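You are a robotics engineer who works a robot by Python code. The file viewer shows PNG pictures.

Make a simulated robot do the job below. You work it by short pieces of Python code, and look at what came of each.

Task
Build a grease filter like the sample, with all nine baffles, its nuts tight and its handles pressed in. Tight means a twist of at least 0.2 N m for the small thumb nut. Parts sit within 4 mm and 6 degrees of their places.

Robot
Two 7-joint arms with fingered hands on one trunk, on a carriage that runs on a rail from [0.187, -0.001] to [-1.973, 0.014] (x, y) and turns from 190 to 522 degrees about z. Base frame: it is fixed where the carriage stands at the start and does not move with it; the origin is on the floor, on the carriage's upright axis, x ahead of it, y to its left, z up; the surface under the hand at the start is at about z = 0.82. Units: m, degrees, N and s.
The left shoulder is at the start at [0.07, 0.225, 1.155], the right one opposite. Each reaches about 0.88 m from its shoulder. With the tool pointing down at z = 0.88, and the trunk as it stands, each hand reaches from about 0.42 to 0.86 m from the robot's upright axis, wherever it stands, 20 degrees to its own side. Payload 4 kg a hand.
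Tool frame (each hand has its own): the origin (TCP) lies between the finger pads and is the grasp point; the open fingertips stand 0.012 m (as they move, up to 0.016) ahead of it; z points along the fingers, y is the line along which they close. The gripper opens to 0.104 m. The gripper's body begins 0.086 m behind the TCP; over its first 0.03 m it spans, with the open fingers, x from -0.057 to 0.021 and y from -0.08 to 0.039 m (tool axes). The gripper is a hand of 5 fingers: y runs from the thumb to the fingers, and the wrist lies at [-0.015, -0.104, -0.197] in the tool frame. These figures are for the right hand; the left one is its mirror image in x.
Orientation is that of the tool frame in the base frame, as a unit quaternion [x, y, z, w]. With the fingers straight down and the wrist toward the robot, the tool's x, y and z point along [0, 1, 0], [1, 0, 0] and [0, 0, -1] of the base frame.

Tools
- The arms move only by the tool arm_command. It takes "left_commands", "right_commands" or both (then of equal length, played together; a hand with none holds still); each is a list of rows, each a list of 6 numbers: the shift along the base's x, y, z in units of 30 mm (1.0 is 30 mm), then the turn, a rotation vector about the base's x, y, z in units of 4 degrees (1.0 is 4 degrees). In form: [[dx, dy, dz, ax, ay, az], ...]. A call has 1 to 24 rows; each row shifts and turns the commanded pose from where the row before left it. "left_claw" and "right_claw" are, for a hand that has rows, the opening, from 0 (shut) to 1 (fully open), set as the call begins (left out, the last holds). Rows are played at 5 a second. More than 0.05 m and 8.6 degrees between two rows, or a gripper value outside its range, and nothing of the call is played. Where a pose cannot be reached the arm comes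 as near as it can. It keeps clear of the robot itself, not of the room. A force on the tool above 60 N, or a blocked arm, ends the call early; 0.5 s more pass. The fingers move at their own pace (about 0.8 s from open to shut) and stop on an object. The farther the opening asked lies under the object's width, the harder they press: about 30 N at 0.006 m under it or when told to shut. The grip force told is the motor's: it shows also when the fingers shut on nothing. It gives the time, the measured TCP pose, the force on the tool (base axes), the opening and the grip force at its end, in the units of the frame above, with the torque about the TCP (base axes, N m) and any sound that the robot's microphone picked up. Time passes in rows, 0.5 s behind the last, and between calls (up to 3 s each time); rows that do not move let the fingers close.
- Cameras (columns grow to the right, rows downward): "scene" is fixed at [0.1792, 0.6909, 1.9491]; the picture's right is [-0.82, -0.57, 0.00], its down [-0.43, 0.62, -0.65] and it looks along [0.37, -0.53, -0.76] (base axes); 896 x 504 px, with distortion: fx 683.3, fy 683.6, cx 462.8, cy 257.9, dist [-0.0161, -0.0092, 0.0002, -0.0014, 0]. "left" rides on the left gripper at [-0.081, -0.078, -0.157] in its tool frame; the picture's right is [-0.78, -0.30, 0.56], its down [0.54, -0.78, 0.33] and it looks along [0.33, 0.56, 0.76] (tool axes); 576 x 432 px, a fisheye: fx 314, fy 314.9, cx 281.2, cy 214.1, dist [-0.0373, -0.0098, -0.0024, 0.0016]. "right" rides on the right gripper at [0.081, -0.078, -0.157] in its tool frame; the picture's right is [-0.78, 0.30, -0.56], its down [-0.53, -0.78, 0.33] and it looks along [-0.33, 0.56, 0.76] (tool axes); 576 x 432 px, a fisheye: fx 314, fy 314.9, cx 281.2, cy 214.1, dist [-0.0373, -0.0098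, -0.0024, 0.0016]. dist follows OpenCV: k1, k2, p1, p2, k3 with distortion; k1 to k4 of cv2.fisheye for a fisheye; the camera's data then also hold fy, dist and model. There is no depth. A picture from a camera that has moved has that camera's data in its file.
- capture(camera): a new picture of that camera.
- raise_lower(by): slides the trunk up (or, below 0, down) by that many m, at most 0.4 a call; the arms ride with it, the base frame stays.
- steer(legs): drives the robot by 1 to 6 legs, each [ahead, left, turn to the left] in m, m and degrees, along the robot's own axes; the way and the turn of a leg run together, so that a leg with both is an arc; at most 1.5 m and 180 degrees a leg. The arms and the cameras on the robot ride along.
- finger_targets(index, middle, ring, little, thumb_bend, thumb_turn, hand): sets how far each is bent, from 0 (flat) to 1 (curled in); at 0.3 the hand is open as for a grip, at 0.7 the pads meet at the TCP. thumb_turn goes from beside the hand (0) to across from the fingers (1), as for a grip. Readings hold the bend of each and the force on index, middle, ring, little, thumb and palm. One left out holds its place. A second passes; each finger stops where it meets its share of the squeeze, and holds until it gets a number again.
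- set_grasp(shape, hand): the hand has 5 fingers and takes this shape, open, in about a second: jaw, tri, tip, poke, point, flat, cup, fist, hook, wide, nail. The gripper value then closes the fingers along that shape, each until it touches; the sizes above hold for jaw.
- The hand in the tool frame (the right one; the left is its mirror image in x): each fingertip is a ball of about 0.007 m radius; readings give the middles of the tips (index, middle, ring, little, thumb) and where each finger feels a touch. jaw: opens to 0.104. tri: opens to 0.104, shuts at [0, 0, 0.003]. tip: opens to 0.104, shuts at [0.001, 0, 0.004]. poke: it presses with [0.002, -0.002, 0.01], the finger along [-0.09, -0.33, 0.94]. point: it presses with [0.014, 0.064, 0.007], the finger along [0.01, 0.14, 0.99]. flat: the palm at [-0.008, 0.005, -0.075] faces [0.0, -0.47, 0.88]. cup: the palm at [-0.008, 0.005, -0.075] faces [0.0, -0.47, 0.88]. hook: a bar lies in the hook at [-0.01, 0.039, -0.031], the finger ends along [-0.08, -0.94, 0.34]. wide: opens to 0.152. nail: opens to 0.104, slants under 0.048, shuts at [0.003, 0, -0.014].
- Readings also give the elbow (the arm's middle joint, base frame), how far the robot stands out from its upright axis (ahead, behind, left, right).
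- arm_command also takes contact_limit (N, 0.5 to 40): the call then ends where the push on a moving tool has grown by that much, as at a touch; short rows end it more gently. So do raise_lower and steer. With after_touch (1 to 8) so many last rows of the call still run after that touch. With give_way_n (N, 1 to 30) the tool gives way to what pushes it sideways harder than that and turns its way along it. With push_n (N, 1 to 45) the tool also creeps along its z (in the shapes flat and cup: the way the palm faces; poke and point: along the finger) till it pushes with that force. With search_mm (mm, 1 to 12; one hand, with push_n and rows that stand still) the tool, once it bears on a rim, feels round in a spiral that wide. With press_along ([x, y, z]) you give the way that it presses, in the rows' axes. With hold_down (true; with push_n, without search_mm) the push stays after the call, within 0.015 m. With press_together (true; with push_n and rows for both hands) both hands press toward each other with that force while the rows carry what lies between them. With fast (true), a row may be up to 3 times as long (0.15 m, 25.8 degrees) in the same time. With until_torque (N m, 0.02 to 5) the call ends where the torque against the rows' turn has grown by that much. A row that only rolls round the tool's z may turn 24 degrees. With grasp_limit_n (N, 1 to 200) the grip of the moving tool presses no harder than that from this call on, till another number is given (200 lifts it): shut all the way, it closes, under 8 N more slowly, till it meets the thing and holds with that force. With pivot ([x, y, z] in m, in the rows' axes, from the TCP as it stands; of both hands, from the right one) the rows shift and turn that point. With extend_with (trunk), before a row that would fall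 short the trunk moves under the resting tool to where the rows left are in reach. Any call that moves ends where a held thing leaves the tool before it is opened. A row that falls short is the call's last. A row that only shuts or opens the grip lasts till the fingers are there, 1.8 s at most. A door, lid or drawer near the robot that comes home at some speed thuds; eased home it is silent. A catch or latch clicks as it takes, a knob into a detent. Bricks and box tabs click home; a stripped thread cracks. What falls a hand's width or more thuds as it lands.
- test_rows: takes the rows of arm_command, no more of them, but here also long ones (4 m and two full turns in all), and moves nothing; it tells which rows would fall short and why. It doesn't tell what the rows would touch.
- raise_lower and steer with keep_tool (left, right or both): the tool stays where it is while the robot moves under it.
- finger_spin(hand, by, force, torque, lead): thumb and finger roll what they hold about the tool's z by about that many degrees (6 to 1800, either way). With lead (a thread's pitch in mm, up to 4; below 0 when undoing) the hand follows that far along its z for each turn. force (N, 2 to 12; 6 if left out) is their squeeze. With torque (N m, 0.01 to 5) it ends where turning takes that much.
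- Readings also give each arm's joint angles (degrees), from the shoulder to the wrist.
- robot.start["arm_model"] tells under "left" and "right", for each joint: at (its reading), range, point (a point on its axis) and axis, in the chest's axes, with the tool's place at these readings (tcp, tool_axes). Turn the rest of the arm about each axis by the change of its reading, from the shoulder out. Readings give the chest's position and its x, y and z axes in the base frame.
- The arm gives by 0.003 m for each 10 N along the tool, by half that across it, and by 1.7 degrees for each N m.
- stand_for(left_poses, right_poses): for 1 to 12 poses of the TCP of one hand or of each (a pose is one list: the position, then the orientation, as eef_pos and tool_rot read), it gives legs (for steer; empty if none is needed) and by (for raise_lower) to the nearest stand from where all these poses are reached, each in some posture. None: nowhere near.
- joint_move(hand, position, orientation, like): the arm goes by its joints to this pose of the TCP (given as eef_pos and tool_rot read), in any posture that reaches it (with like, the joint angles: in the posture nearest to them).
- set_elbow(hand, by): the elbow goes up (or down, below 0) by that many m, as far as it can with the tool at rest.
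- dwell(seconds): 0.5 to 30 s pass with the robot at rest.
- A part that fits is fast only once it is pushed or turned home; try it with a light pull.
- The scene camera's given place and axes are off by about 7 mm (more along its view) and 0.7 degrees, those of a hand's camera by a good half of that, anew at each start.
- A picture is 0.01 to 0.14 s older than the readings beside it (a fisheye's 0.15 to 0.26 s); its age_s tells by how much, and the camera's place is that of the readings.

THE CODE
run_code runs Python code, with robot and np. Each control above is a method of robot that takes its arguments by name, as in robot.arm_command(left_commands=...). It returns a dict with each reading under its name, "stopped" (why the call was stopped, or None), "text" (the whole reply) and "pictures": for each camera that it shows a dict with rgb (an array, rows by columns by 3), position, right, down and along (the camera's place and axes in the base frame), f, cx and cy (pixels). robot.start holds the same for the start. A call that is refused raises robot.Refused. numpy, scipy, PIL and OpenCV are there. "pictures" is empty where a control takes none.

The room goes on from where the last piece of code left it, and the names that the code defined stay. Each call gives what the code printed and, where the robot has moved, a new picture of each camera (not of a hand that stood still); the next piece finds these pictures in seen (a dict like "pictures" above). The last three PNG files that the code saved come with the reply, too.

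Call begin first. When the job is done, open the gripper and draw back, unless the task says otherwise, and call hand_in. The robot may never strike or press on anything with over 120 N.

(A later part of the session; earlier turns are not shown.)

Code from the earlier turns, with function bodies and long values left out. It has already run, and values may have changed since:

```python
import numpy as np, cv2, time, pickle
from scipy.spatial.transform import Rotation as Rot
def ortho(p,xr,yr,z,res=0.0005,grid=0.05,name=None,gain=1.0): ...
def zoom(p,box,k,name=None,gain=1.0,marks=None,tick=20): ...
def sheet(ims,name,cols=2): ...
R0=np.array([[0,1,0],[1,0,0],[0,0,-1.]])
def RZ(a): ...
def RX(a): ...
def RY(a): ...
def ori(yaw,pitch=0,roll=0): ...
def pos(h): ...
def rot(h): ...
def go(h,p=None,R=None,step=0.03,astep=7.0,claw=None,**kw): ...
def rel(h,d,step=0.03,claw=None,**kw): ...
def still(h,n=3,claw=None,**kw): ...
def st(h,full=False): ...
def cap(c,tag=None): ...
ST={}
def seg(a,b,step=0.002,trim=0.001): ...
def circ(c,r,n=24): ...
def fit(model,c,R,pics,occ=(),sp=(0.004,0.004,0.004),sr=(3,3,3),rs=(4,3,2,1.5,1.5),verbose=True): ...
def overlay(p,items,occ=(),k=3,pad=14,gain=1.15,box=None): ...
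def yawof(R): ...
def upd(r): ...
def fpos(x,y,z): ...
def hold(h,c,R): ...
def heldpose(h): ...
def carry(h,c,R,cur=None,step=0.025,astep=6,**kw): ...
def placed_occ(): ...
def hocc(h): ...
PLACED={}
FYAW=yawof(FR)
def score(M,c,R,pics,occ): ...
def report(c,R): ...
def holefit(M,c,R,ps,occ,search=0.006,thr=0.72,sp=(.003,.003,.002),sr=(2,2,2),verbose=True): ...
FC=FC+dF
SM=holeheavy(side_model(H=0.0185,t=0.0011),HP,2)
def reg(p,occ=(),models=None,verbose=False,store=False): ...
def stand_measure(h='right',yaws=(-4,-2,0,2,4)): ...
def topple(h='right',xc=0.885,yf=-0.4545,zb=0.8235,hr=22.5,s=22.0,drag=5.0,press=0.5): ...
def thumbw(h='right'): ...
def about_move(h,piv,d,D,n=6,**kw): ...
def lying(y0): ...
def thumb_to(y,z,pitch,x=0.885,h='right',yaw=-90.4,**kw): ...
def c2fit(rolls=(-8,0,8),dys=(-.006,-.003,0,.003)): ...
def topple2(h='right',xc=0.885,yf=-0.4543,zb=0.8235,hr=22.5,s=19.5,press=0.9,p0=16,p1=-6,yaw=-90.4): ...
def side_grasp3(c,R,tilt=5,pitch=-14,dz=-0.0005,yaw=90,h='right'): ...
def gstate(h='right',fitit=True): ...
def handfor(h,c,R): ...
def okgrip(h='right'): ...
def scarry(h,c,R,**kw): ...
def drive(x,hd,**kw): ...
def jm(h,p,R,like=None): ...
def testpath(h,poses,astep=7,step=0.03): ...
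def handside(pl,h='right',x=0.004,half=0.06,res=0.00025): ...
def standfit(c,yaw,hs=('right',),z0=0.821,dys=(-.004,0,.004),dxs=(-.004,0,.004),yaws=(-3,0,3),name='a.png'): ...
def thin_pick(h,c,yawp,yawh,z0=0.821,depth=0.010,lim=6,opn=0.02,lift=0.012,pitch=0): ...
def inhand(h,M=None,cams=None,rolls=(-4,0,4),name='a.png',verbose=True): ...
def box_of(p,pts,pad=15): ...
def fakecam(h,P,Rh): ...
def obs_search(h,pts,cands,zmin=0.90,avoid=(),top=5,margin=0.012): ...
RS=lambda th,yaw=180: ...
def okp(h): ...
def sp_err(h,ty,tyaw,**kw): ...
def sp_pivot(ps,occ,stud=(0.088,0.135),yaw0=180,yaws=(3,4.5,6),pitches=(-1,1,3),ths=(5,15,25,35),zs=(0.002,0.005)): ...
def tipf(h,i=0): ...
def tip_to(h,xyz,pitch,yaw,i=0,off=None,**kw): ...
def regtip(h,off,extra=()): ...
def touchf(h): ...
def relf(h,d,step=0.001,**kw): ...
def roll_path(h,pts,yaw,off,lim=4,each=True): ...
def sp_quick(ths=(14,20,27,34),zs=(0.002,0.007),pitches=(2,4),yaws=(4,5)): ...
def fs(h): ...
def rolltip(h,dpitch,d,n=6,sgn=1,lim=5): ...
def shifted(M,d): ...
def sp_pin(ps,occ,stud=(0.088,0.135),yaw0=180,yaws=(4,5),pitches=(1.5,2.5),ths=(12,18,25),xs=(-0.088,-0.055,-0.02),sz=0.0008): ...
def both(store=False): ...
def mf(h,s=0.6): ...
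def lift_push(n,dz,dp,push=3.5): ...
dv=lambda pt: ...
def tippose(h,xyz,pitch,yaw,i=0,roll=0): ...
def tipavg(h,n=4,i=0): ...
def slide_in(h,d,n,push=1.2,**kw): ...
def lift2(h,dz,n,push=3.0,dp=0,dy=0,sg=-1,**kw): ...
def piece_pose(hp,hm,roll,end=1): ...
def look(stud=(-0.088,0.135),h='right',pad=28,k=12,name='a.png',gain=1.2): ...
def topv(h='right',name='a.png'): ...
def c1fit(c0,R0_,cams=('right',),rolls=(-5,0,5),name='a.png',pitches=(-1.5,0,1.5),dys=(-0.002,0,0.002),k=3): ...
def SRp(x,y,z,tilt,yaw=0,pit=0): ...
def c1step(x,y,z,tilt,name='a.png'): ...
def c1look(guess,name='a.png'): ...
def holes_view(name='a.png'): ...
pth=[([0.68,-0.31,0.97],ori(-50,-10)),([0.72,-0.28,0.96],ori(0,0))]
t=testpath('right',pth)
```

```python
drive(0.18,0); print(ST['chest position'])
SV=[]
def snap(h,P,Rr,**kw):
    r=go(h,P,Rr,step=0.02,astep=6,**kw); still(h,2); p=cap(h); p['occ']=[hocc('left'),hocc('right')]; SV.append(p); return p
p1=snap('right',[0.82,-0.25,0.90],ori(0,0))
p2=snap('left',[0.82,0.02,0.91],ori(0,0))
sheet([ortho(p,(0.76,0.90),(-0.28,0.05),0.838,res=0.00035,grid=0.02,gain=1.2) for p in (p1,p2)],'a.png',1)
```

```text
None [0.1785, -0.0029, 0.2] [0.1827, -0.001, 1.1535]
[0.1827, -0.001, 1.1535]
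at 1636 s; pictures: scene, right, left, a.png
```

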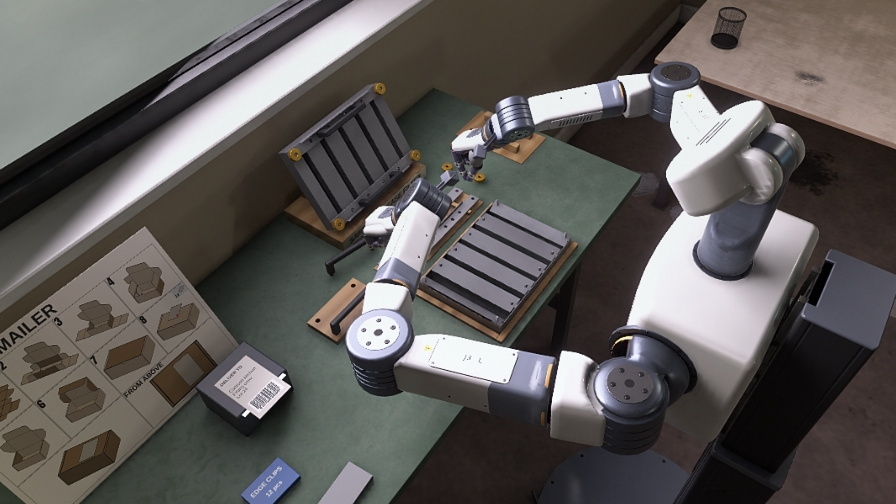

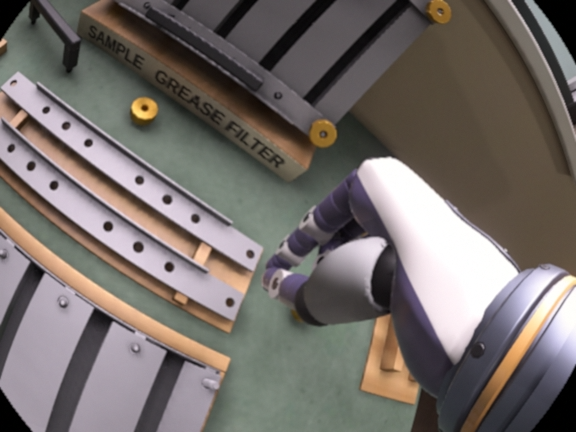

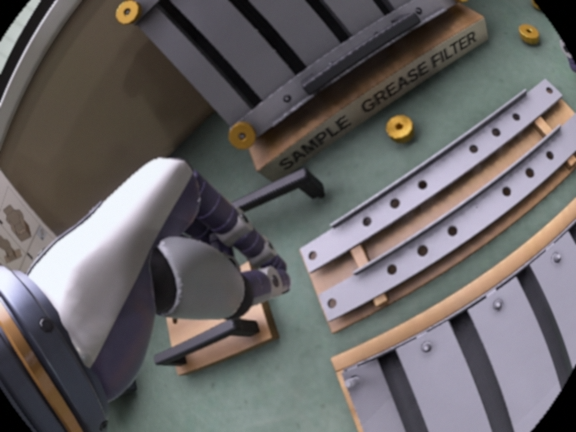

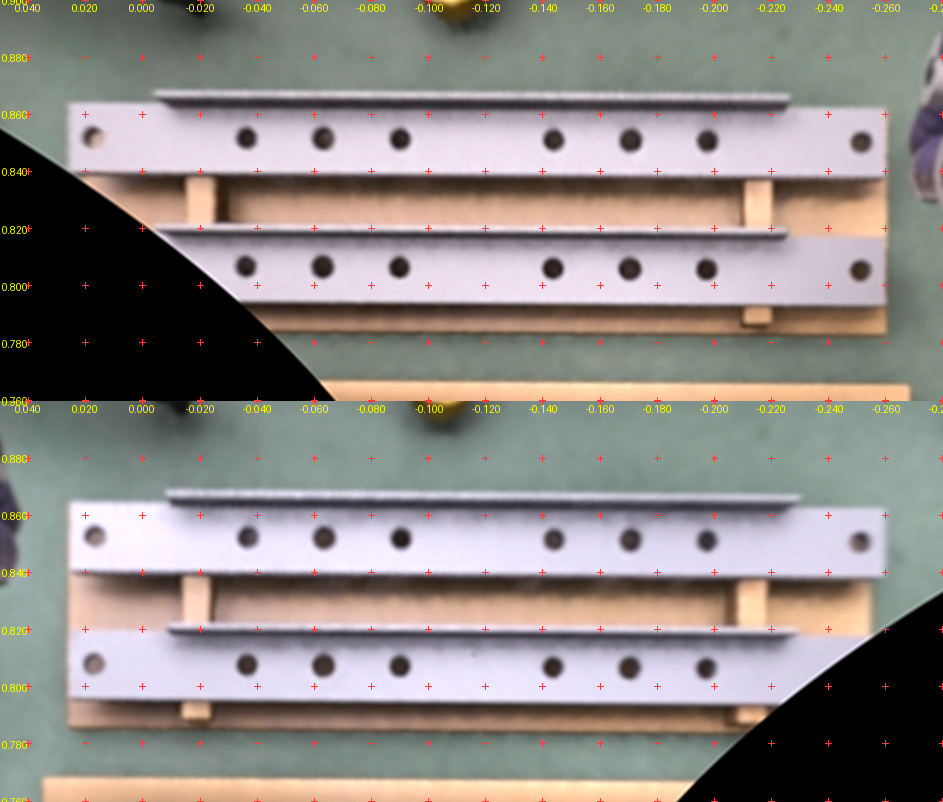

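```python
go('left',[0.74,0.12,1.0],ori(0,0),step=0.02)
p3=snap('right',[0.86,-0.27,0.98],ori(10,30))
p3['rgb'].shape
zoom(p3,(0,0,576,432),2.4,name='a.png',gain=1.5,tick=0)
```

```text
at 1640 s; pictures: scene, right, left, a.png
```

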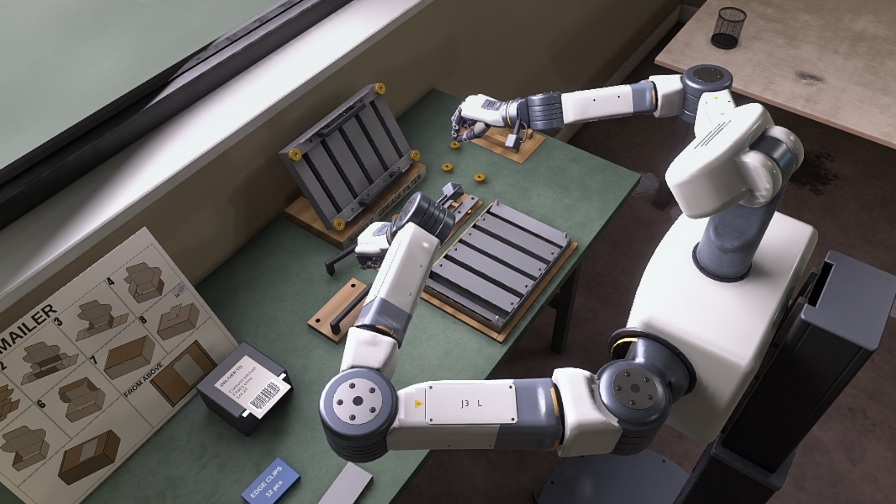

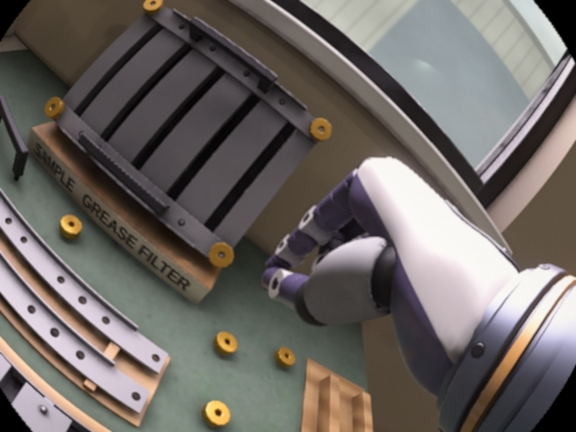

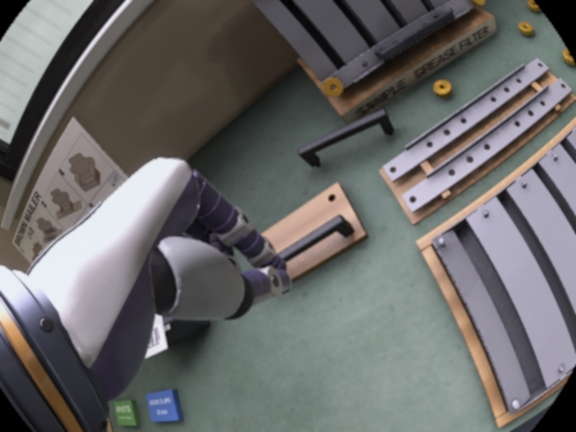

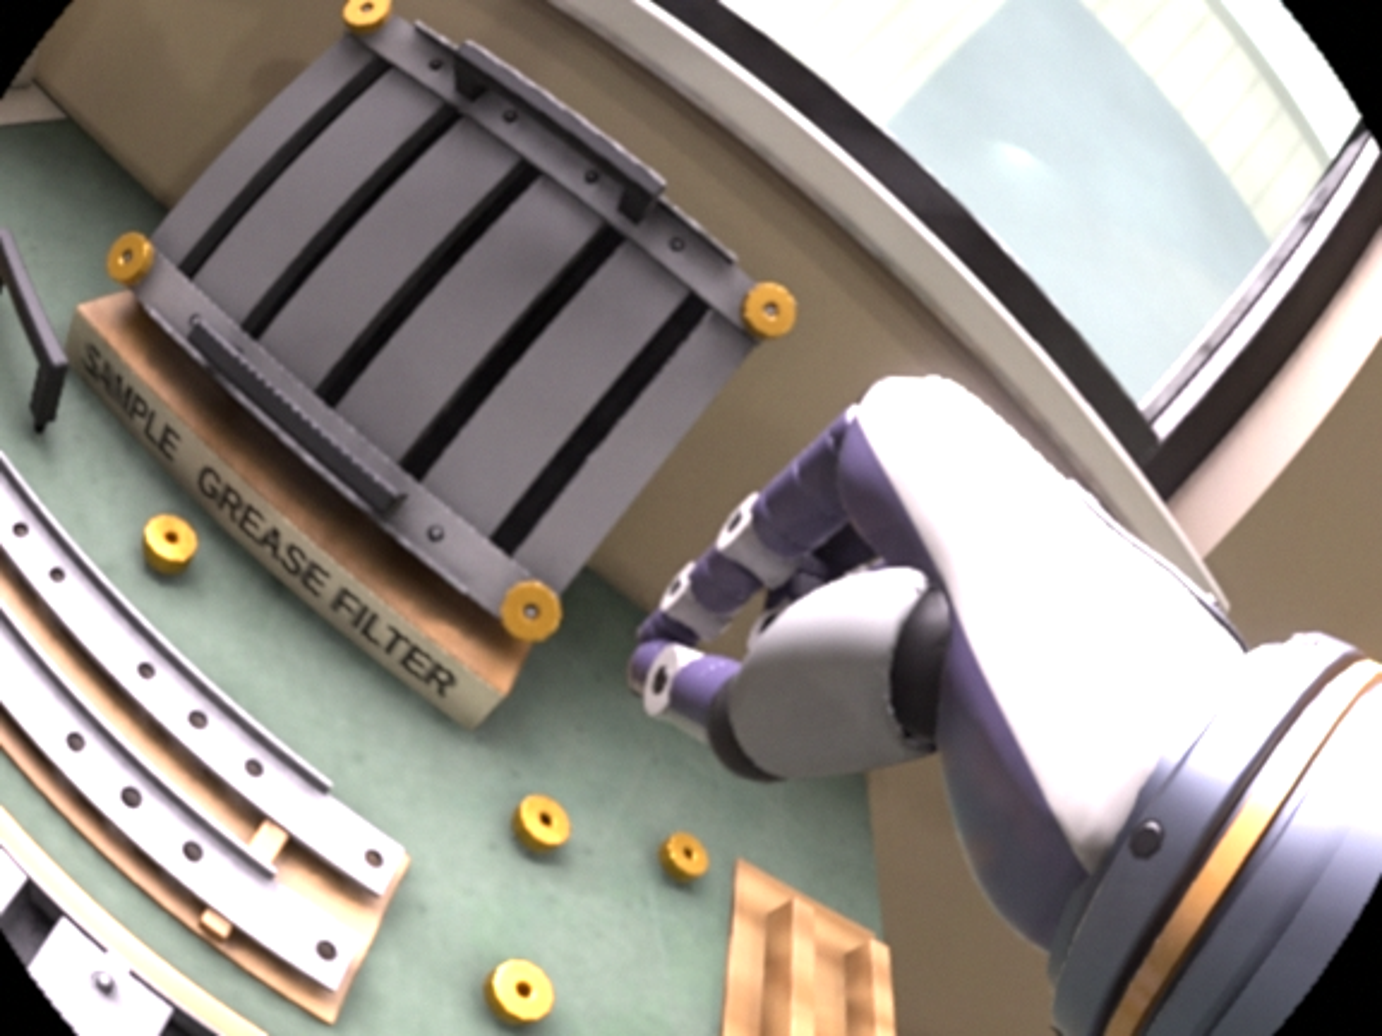

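```python
def strip_model(W=0.012,L=0.143,Ll=0.107,H=0.008,t=0.0015):
    E=[seg((-W,-L,0),(-W,L,0),0.004,0.003),seg((W-t/2,-Ll,H),(W-t/2,Ll,H),0.008,0.003)]
    Hs=[(0,y*s,0) for y in (0.027,0.054,0.081,0.135) for s in (1,-1)]
    for e in (1,-1):
        E+=[seg((-W,e*L,0),(W,e*L,0),0.0012,0.002),seg((W,e*(Ll+0.012),0),(W,e*L,0),0.002,0.002)]
    for h in Hs: E.append(circ(h,0.0037,20))
    return dict(E=np.vstack(E),B=[((-W,-L,-t),(W,L,0)),((W-t,-Ll,0),(W,Ll,H-0.0005))],H=Hs,hr=0.0036,ring=0.0065)
STM=strip_model()
STR={}
for k,x in (('n',0.8075),('f',0.852)):
    c,R=fit(STM,[x,-0.1166,0.838],RZ(-0.35),[p1,p2],occ=p1['occ'],sp=(.002,)*3,sr=(1,.5,1),rs=(3,2,1.5,1.5)); STR[k]=(c,R)
sheet([overlay(p,[(STM,)+STR['n'],(STM,)+STR['f']],occ=p['occ'],k=3,gain=1.1) for p in (p1,p2)],'a.png',2)
for p in (p1,p2): reg(p,p['occ']+placed_occ(),verbose=True)
```

```text
fit c [ 0.8069 -0.1166  0.8374] ypr [-0.58 -0.01 -0.08] n 512 inl 0.72 sd [0.13 0.17 0.32] [0.25 0.48 0.09]
  fit c [ 0.8517 -0.1169  0.8375] ypr [-0.38 -0.06  0.07] n 594 inl 0.83 sd [0.15 0.16 0.26] [0.17 0.46 0.1 ]
  reg right [-1.2 -0.1  0. ] n69
  reg left [0.2 0.1 0.1] n44
at 1640 s; pictures: a.png
```

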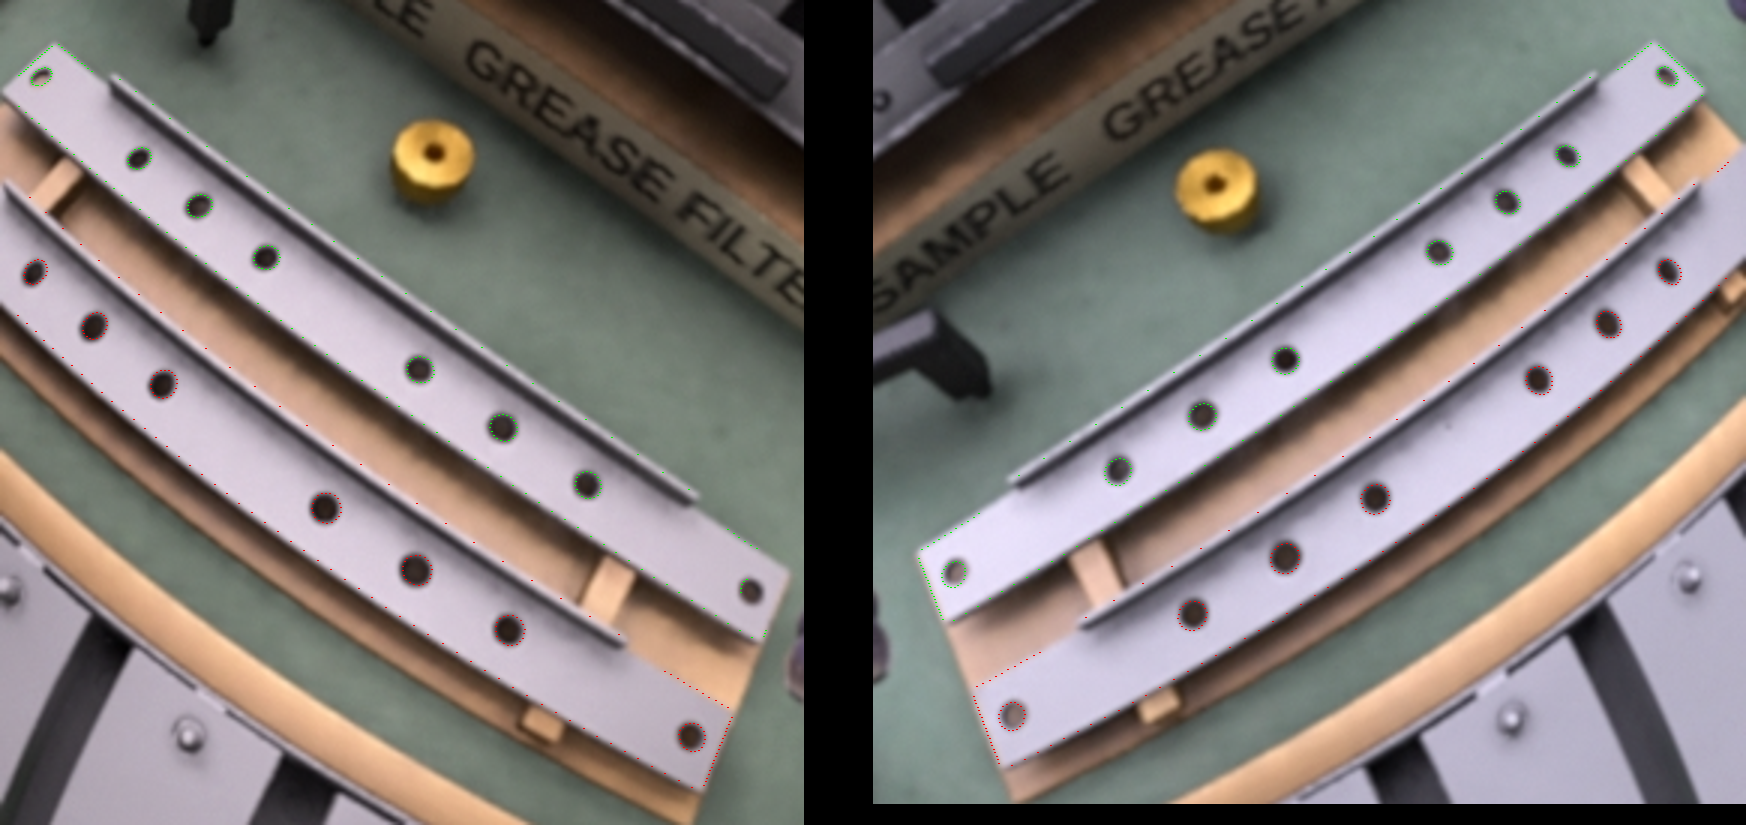

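```python
STM=strip_model(H=0.007)
pth=[([0.70,0.17,0.98],ori(40,-15)),([0.68,0.16,0.93],ori(85,-50))]
t=testpath('left',pth); print(t[:60])
if 'every row is in reach' in t:
    for P,Rr in pth: go('left',P,Rr,step=0.02,astep=6)
go('right',[0.81,-0.18,0.93],ori(0,3),step=0.02,astep=6)
upd(robot.set_grasp(shape='nail',hand='right')); still('right',6,claw=0.030/0.104,grasp_limit_n=7)
def strip_grasp(c,R,h='right',dz=0.0028,pitch=3,up=0.0):
    Rh=RZ(yawof(R))@ori(0,pitch); T=np.array(ST[h+'_fingertips']); ti=Rh@T[0]; tt=Rh@T[4]
    mid=(ti+tt)/2
    return np.array([c[0]-mid[0],c[1]-mid[1],c[2]+dz+up-tt[2]]),Rh
c,R=STR['n']
go('right',*strip_grasp(c,R,up=0.02),step=0.015); still('right',2); st('right',True)
pr=cap('right'); occ=[hocc('left'),hocc('right')]
c2_,R2_=fit(STM,c,R,[pr],occ=occ,sp=(.002,.002,.0005),sr=(.3,.3,1),rs=(3,2,1.5,1.5))
overlay(pr,[(STM,c2_,R2_)],occ=occ,k=3).save('a.png')
```

```text
every row is in reach
left fingertips at the last pose, as n
right pos [ 0.8071 -0.1206  0.8462] ypr [-0.8  3.2  0.3] F [0.7, -0.6, 0.2] T [0.01, -0.01, 0.0] w 0.03 gf 0.0 ff [0.1, 0.0, 0.0, 0.0, 0.0, 0.0]
   j [76.6, 35.5, -92.6, 97.2, 38.8, -66.3, 75.1] elbow [0.5332, -0.4068, 1.0919] chest [0.1798, -0.0012, 1.16] 
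   tips [[0.0027, 0.0227, -0.0142], [-0.0092, -0.0041, -0.0468], [-0.0244, -0.0064, -0.0551], [-0.037, -0.0084, -0.0618], [0.0017, -0.0227, -0.0147]] [0.71, 0.93, 0.95, 0.96, 0.5, 1.0]
  fit c [ 0.8071 -0.1166  0.8376] ypr [-0.37  0.    0.02] n 156 inl 0.74 sd [0.31 0.18 0.41] [0.24 0.29 0.2 ]
at 1652 s; pictures: scene, right, left, a.png
```

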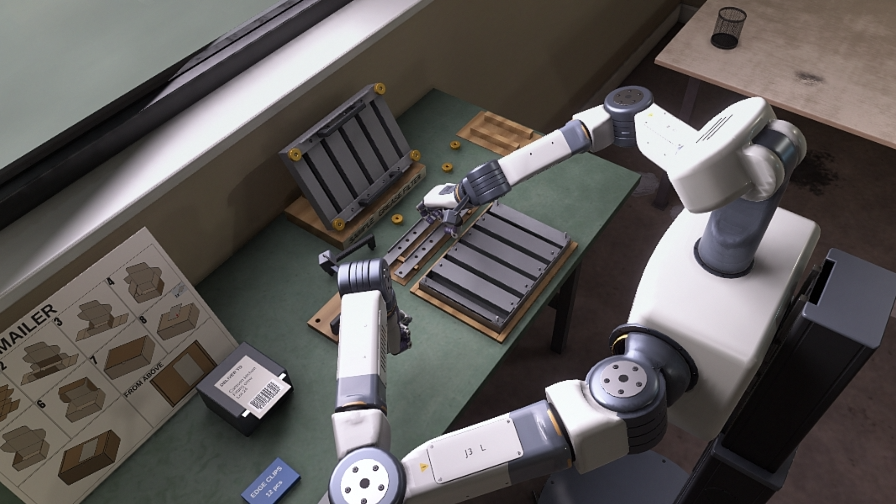

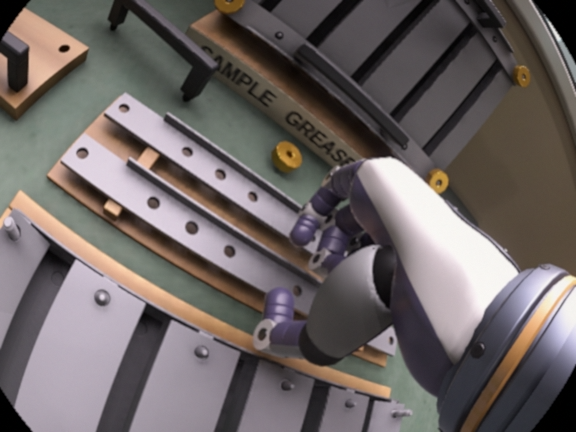

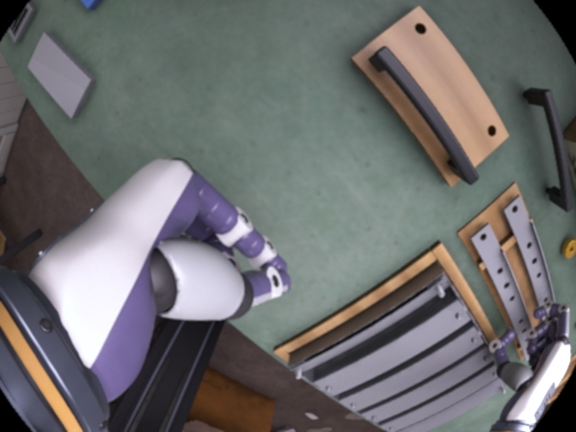

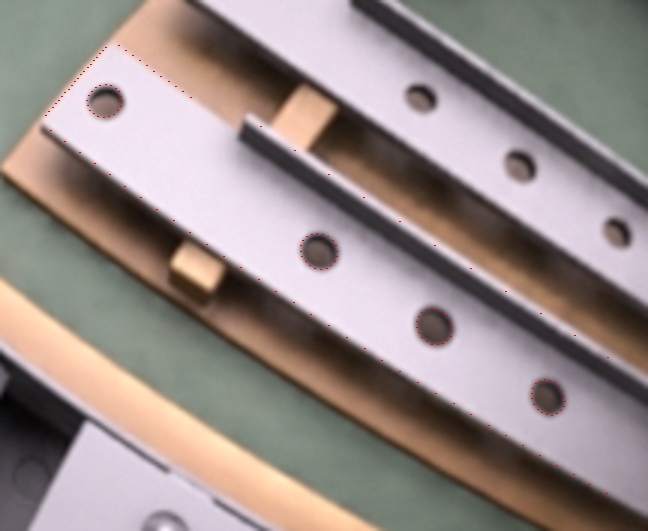

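```python
STR['n']=(c2_,R2_); c,R=STR['n']
still('right',5,claw=0.0265/0.104); print(ST['right_fingertips'])
def tipsw(h): return pos(h)+np.array(ST[h+'_fingertips'])@rot(h).T
def sg_report(h,c):
    T=tipsw(h); print('  idx',np.round((T[0]-c)*1e3,1),'thumb',np.round((T[4]-c)*1e3,1),'F',ST[h+'_wrist_force'],'ff',ST[h+'_finger forces'],'w',ST[h+'_gripper_width'],[(i,np.round((np.array(t)-c)*1e3,1).tolist()) for i,t in touchw(h)])
def touchw(h):
    return [(i,fpos(*(np.array(t)*1e-3))) for i,t in touchf(h)]
r=go('right',*strip_grasp(c,R,dz=0.0023,up=0.014),step=0.003,contact_limit=2); sg_report('right',c)
r=go('right',*strip_grasp(c,R,dz=0.0023,up=0.006),step=0.0015,contact_limit=1.5); sg_report('right',c)
if not r['stopped']:
    r=go('right',*strip_grasp(c,R,dz=0.0023),step=0.001,contact_limit=1.5); sg_report('right',c); print(mf('right'))
pr=cap('right'); zoom(pr,(200,170,380,370),4,name='a.png',gain=1.3)
```

```text
[[0.0022, 0.0208, -0.0145], [-0.0092, -0.0041, -0.0468], [-0.0244, -0.0064, -0.0551], [-0.0362, -0.0081, -0.0623], [0.0021, -0.0215, -0.0152]]
  idx [22.1  2.  17.6] thumb [-20.2   2.1  16.3] F [0.0, 0.4, 0.4] ff [0.0, 0.0, 0.0, 0.0, 0.0, 0.0] w 0.026 []
  idx [19.9 -2.4 11.1] thumb [-22.3  -2.3   9.4] F [0.0, -0.7, -0.8] ff [0.0, 0.0, 0.0, 0.0, 0.0, 0.0] w 0.026 []
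  idx [20.2 -0.4  3.3] thumb [-22.1   0.    1.8] F [0.5, -0.1, -0.2] ff [0.3, 0.0, 0.1, 0.1, 0.1, 0.1] w 0.026 []
[ 0.58 -0.04  0.32]
at 1659 s; pictures: scene, right, a.png
```

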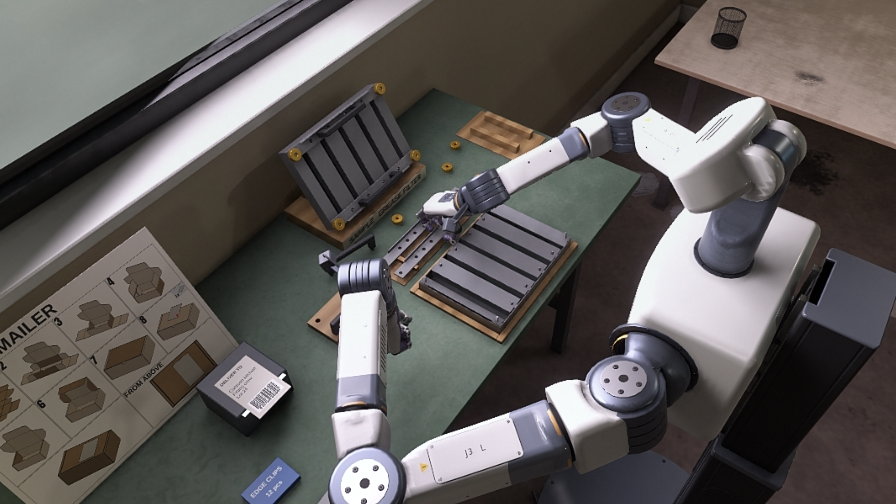

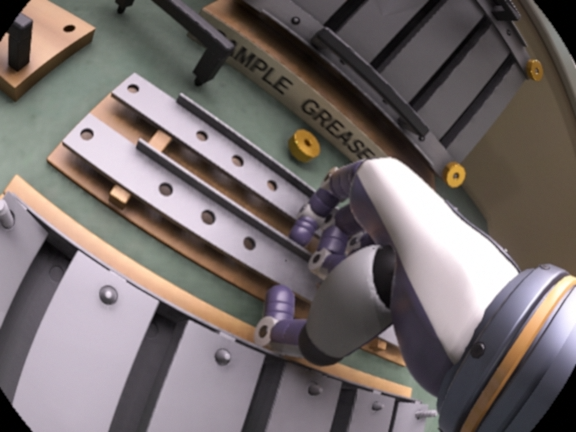

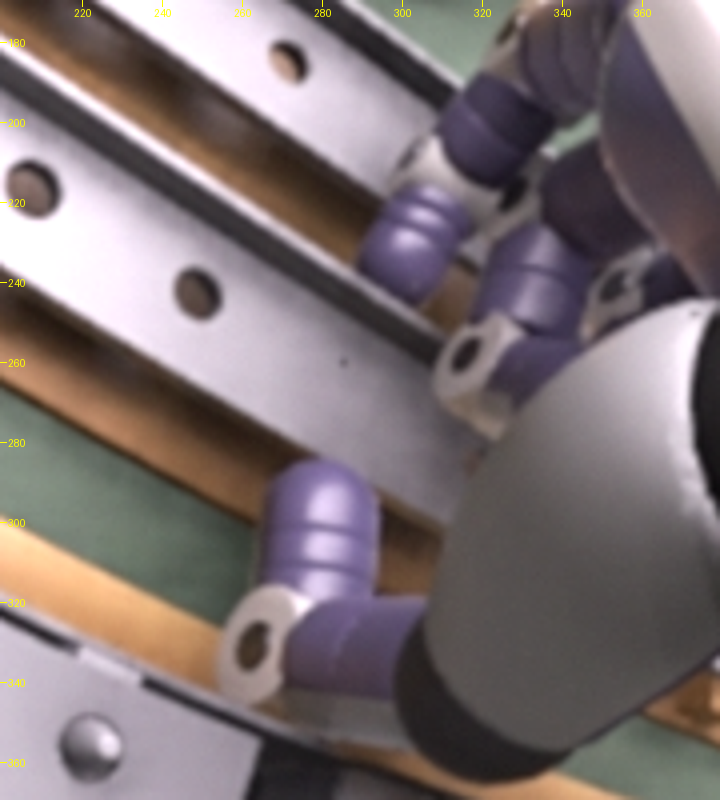

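```python
still('right',10,claw=0.0,grasp_limit_n=7); sg_report('right',c); print(ST['right_fingertips'],ST['right_finger_force'])
hold('right',c,R)
r=rel('right',[0,0,0.006],step=0.001); sg_report('right',c+[0,0,0.006]); print(mf('right'))
def sfit(h='right',cams=('right',),name='a.png',doreg=False,sp=(.0015,.0015,.0015),sr=(2,3,1.5),init=None,k=3,verbose=True):
    c0,R0_=init or heldpose(h); occ=[hocc('left'),hocc('right')]
    ps=[cap(k_) for k_ in cams]
    if doreg:
        big=[((-0.014,-0.145,-0.004),(0.014,0.145,0.009))]
        ps=[reg(p,occ+placed_occ()+[(c0,R0_,big)],verbose=verbose) for p in ps]
    c1_,R1_,obs=holefit(STM,c0,R0_,ps,occ,search=0.005,thr=0.6,sp=sp,sr=sr,verbose=False)
    cands=[fit(STM,a,b,ps,occ=occ,sp=sp,sr=sr,rs=(3,2,1.5,1.5),verbose=False) for a,b in((c0,R0_),(c1_,R1_))]
    sc=[score(STM,a,b,ps,occ) for a,b in cands]; c,R=cands[int(np.argmax(sc))]
    if verbose:
        print('  score',np.round(sc,2),'holes',len(obs),end=' '); report(c,R)
        print('   end holes',[np.round(RZ(FYAW).T@(c+R@np.array([0,0.135*s,0])-FC)*1e3,1).tolist() for s in(1,-1)],'in hand',np.round(rot(h).T@(c-pos(h))*1e3,1),np.round(Rot.from_matrix(R0@rot(h).T@R).as_euler('ZYX',degrees=True),1))
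    if name: sheet([overlay(p,[(STM,c,R)],occ=occ,k=k,gain=1.15) for p in ps],name,len(ps))
    return c,R
c1_,R1_=sfit()
```

```text
idx [15.   0.1  3.7] thumb [-19.1   0.5   2.4] F [0.1, -0.9, 1.1] ff [7.9, 0.0, 0.0, 0.1, 8.5, 0.0] w 0.0189 [(0, [11.8, -1.7, 0.6]), (4, [-12.7, 2.0, -1.8])]
[[0.0026, 0.0158, -0.0147], [-0.009, -0.0012, -0.0585], [-0.025, -0.0039, -0.0646], [-0.0367, -0.0064, -0.0701], [0.0026, -0.0183, -0.0153]] 7.0
  idx [18.3  0.1  1.9] thumb [-16.5   0.7   1. ] F [0.4, -0.1, -0.6] ff [6.1, 0.1, 0.1, 0.0, 9.9, 0.1] w 0.0187 [(0, [12.9, -1.0, -1.1]), (4, [-11.3, 2.1, -2.4])]
[ 0.35  0.18 -0.66]
  score [0.4  0.78] holes 3   in frame (mm) x 153.9 y 2.0 z -7.6 yaw,pitch,roll [-1.12 -1.47  2.03]
   end holes [[156.5, 136.9, -2.9], [151.4, -132.9, -12.4]] in hand [  3.3  -0.3 -12.4] [-0.8  1.6  2. ]
at 1663 s; pictures: scene, right, a.png
```

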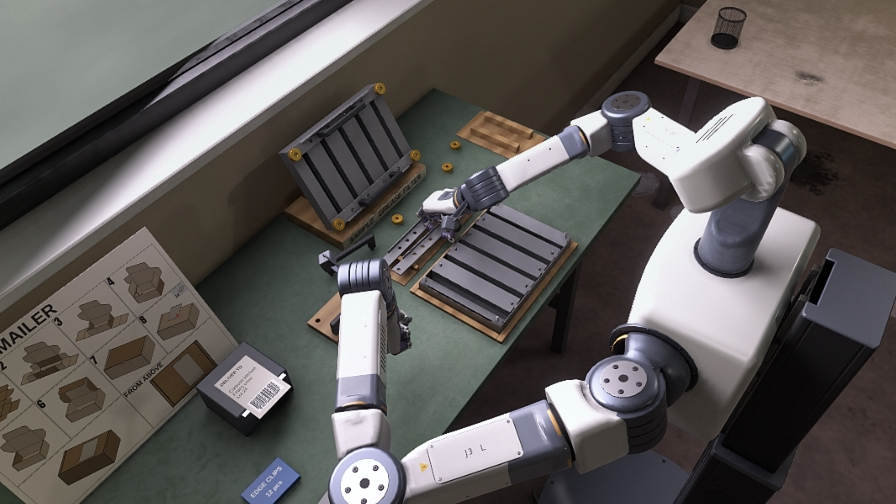

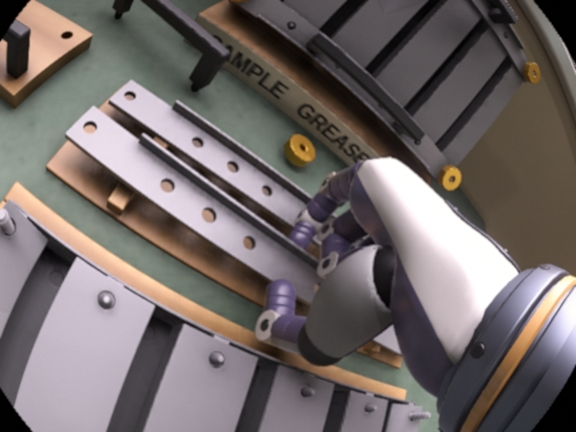

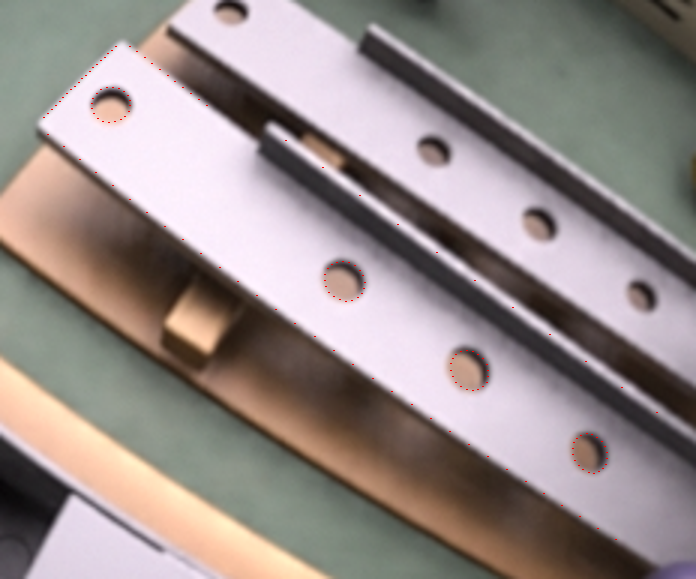

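```python
hold('right',c1_,R1_)
r=rel('right',[0,0,0.006],step=0.001); print(mf('right'))
c1_,R1_=sfit(); hold('right',c1_,R1_); sg_report('right',c1_)
upd(robot.dwell(seconds=3)); c1_,R1_=sfit(); hold('right',c1_,R1_)
```

```text
[ 0.21  0.37 -0.66]
  score [0.75 0.76] holes 4   in frame (mm) x 153.3 y 0.8 z 0.3 yaw,pitch,roll [-1.44 -1.92  1.68]
   end holes [[156.5, 135.7, 4.2], [150.0, -134.1, -3.7]] in hand [  0.9  -1.4 -13.2] [-1.1  1.2  1.6]
  idx [17.8  1.4  2. ] thumb [-17.    1.9   1.2] F [0.7, 0.3, -0.8] ff [6.1, 0.1, 0.1, 0.1, 9.9, 0.0] w 0.0187 [(0, [12.1, 0.1, -1.1]), (4, [-12.0, 3.5, -2.4])]
  score [0.61 0.75] holes 4   in frame (mm) x 153.2 y 0.6 z 0.2 yaw,pitch,roll [ 0.16 -2.33  1.01]
   end holes [[152.8, 135.6, 2.6], [153.7, -134.4, -2.1]] in hand [  0.7  -1.3 -13.2] [0.5 0.8 1. ]
at 1669 s; pictures: scene, right, a.png
```

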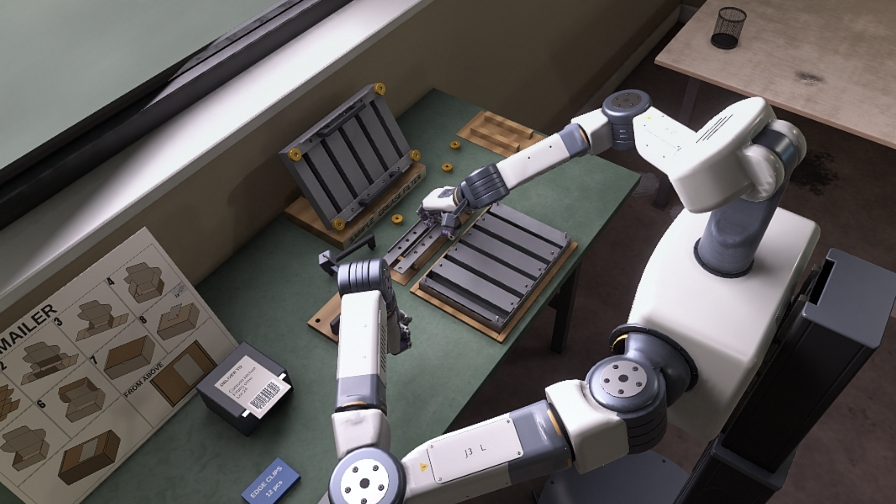

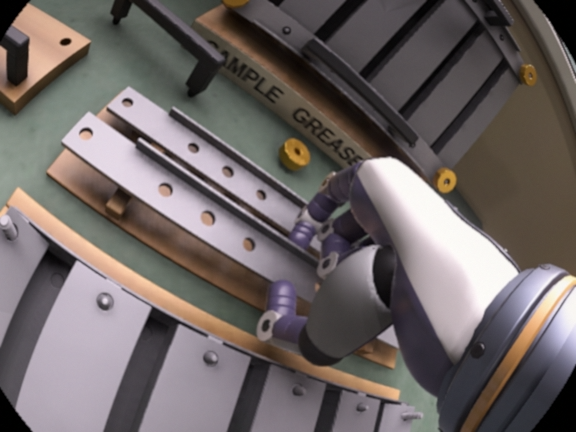

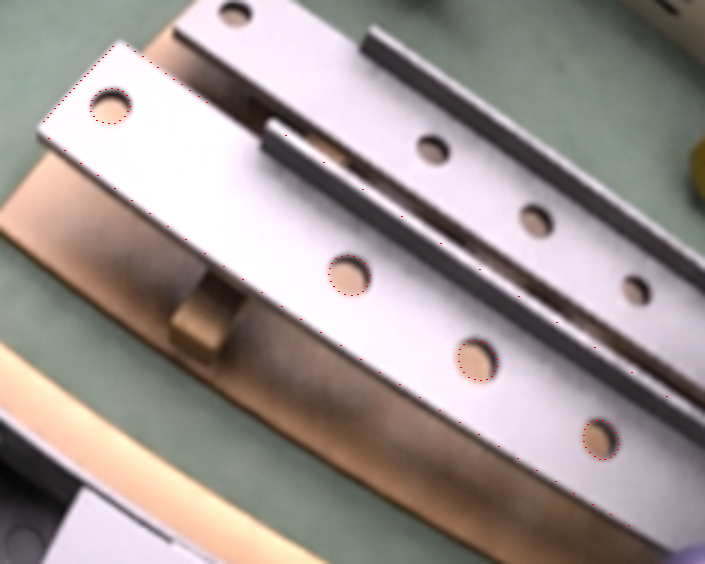

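```python
for i in range(5):
    upd(robot.dwell(seconds=0.7+0.3*i)); c1_,R1_=sfit(name=None); hold('right',c1_,R1_)
sg_report('right',c1_); print(ST['right_fingertips'])
```

```text
score [0.74 0.75] holes 4   in frame (mm) x 153.2 y 0.5 z 0.2 yaw,pitch,roll [ 0.15 -2.41  1.01]
   end holes [[152.8, 135.5, 2.6], [153.7, -134.5, -2.2]] in hand [  0.6  -1.3 -13.2] [0.5 0.7 1. ]
  score [0.75 0.75] holes 4   in frame (mm) x 153.3 y 0.6 z 0.2 yaw,pitch,roll [ 0.17 -2.41  1.05]
   end holes [[152.8, 135.6, 2.6], [153.8, -134.4, -2.3]] in hand [  0.7  -1.3 -13.1] [0.5 0.7 1.1]
  score [0.75 0.75] holes 4   in frame (mm) x 153.3 y 0.5 z 0.1 yaw,pitch,roll [ 0.18 -2.36  1.09]
   end holes [[152.8, 135.5, 2.6], [153.8, -134.5, -2.5]] in hand [  0.6  -1.2 -13. ] [0.5 0.7 1.1]
  score [0.75 0.75] holes 4   in frame (mm) x 153.3 y 0.4 z -0.0 yaw,pitch,roll [ 0.21 -2.3   1.16]
   end holes [[152.7, 135.4, 2.7], [153.9, -134.5, -2.8]] in hand [  0.6  -1.2 -12.9] [0.5 0.8 1.2]
  score [0.74 0.74] holes 4   in frame (mm) x 153.4 y 0.6 z -0.3 yaw,pitch,roll [-0.62 -2.09  1.76]
   end holes [[154.8, 135.5, 3.9], [152.1, -134.3, -4.4]] in hand [  0.7  -1.1 -12.6] [-0.3  1.   1.7]
  idx [17.4  1.8  2. ] thumb [-17.1   2.3   1.7] F [-1.0, -0.5, -0.9] ff [5.9, 0.0, 0.1, 0.0, 9.9, 0.0] w 0.0186 [(0, [12.1, 0.1, 0.1]), (4, [-11.8, 3.6, -3.4])]
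[[0.0027, 0.0163, -0.0137], [-0.009, -0.0012, -0.0585], [-0.025, -0.0039, -0.0646], [-0.0367, -0.0064, -0.0701], [0.0028, -0.0181, -0.0153]]
at 1675 s; pictures: scene
```

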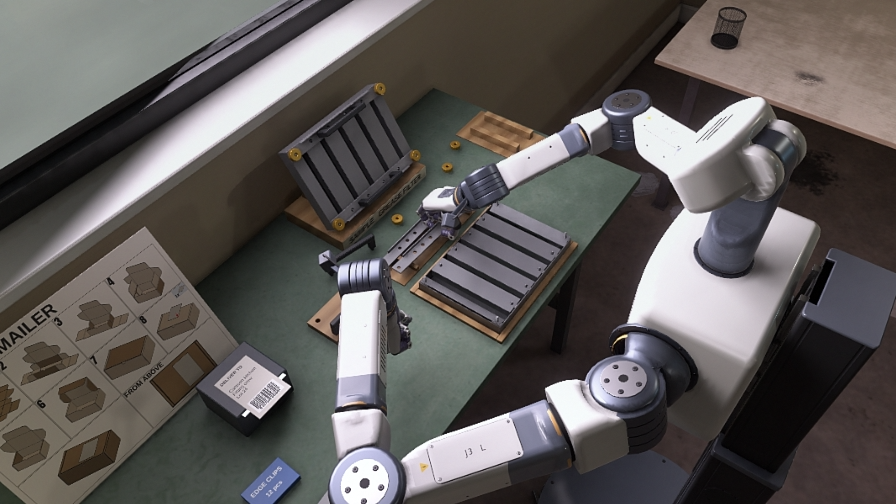

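```python
def STp(x,y,z,slope=0,yaw=0,side=1,tilt=0):
    """slope>0: +y end higher"""
    return fpos(x*1e-3,y*1e-3,z*1e-3),RZ(FYAW+yaw)@RX(slope)@RY(tilt)@RZ(0 if side>0 else 180)
r=carry('right',*STp(153,0,36,-1.0),step=0.004,astep=1); 
r=carry('right',*STp(88,0,34,-2.0),step=0.006,astep=1); st('right')
go('left',[0.70,0.10,0.90],ori(88,-52),step=0.015)
still('right',2); c,R=sfit(cams=('left','right'),doreg=True); hold('right',c,R)
```

```text
right pos [ 0.7477 -0.1182  0.8724] ypr [ 0.3  0.8 -3.7] F [-0.1, 0.0, -1.7] T [0.0, 0.0, -0.01] w 0.0186 gf 7.0 ff [6.0, 0.1, 0.1, 0.0, 10.0, 0.0]
  reg left [ 0.4 -0.  -0. ] n36
  reg right none
  score [0.85 0.85] holes 8   in frame (mm) x 91.0 y 3.0 z 34.3 yaw,pitch,roll [-0.76 -1.12 -2.73]
   end holes [[92.9, 137.9, 27.9], [89.1, -131.8, 40.7]] in hand [  3.   -1.3 -12.7] [-1.4 -0.2  1. ]
at 1682 s; pictures: scene, right, left, a.png
```

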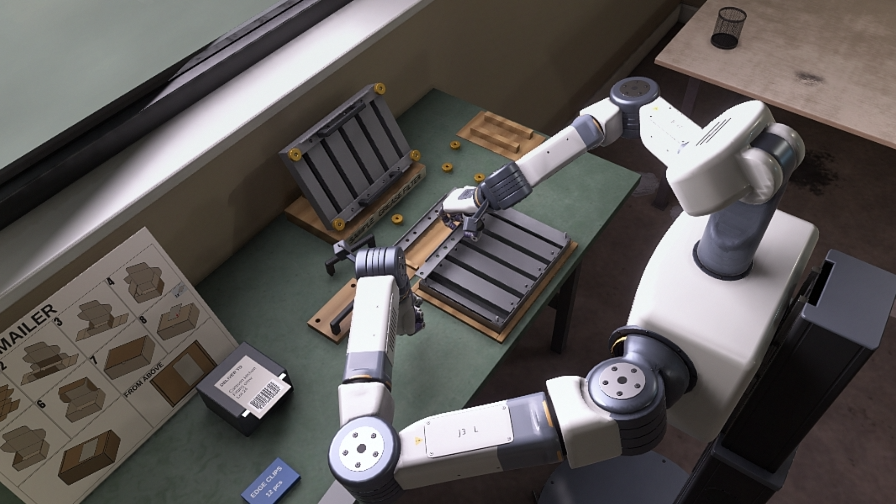

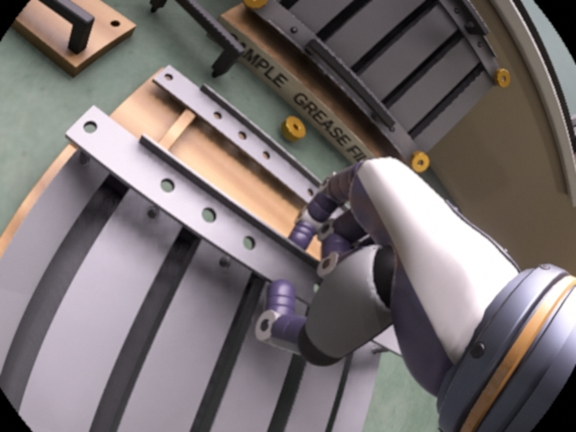

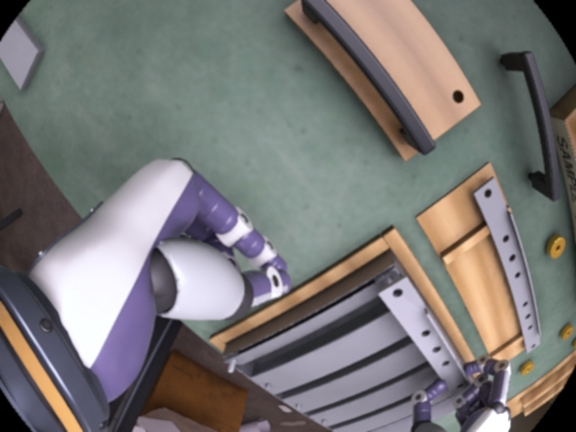

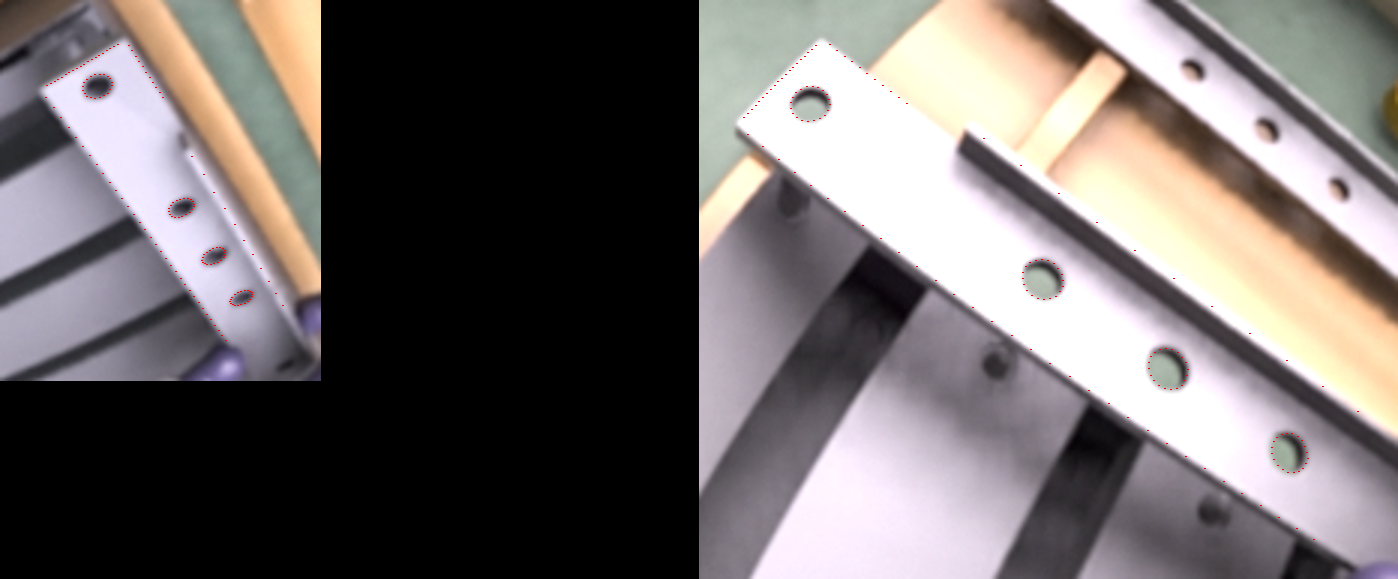

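```python
def endview(side=1,ends=(1,),name='a.png',cams=('left','right'),pad=22,k=11):
    ims=[]
    for h in cams:
        p=cap(h)
        for e in ends:
            S=fpos(0.088*side,0.135*e,0.018); ims.append(zoom(p,box_of(p,[S],pad=pad),k,gain=1.1,tick=0,marks=[S]))
    if name: sheet(ims,name,len(ims))
    return ims
r=carry('right',*STp(88,0,29,-2.5),step=0.0015,astep=0.5,contact_limit=2.5); still('right',2)
c,R=sfit(cams=('left','right'),doreg=True,name=None); hold('right',c,R)
endview()
```

```text
reg left none
  reg right none
  score [0.79 0.78] holes 7   in frame (mm) x 88.6 y -0.8 z 29.3 yaw,pitch,roll [ 1.35 -0.8  -3.1 ]
   end holes [[85.6, 134.0, 22.0], [91.7, -135.5, 36.6]] in hand [  2.9   0.5 -12.2] [ 0.1 -1.2  0.9]
at 1684 s; pictures: scene, right, a.png
```

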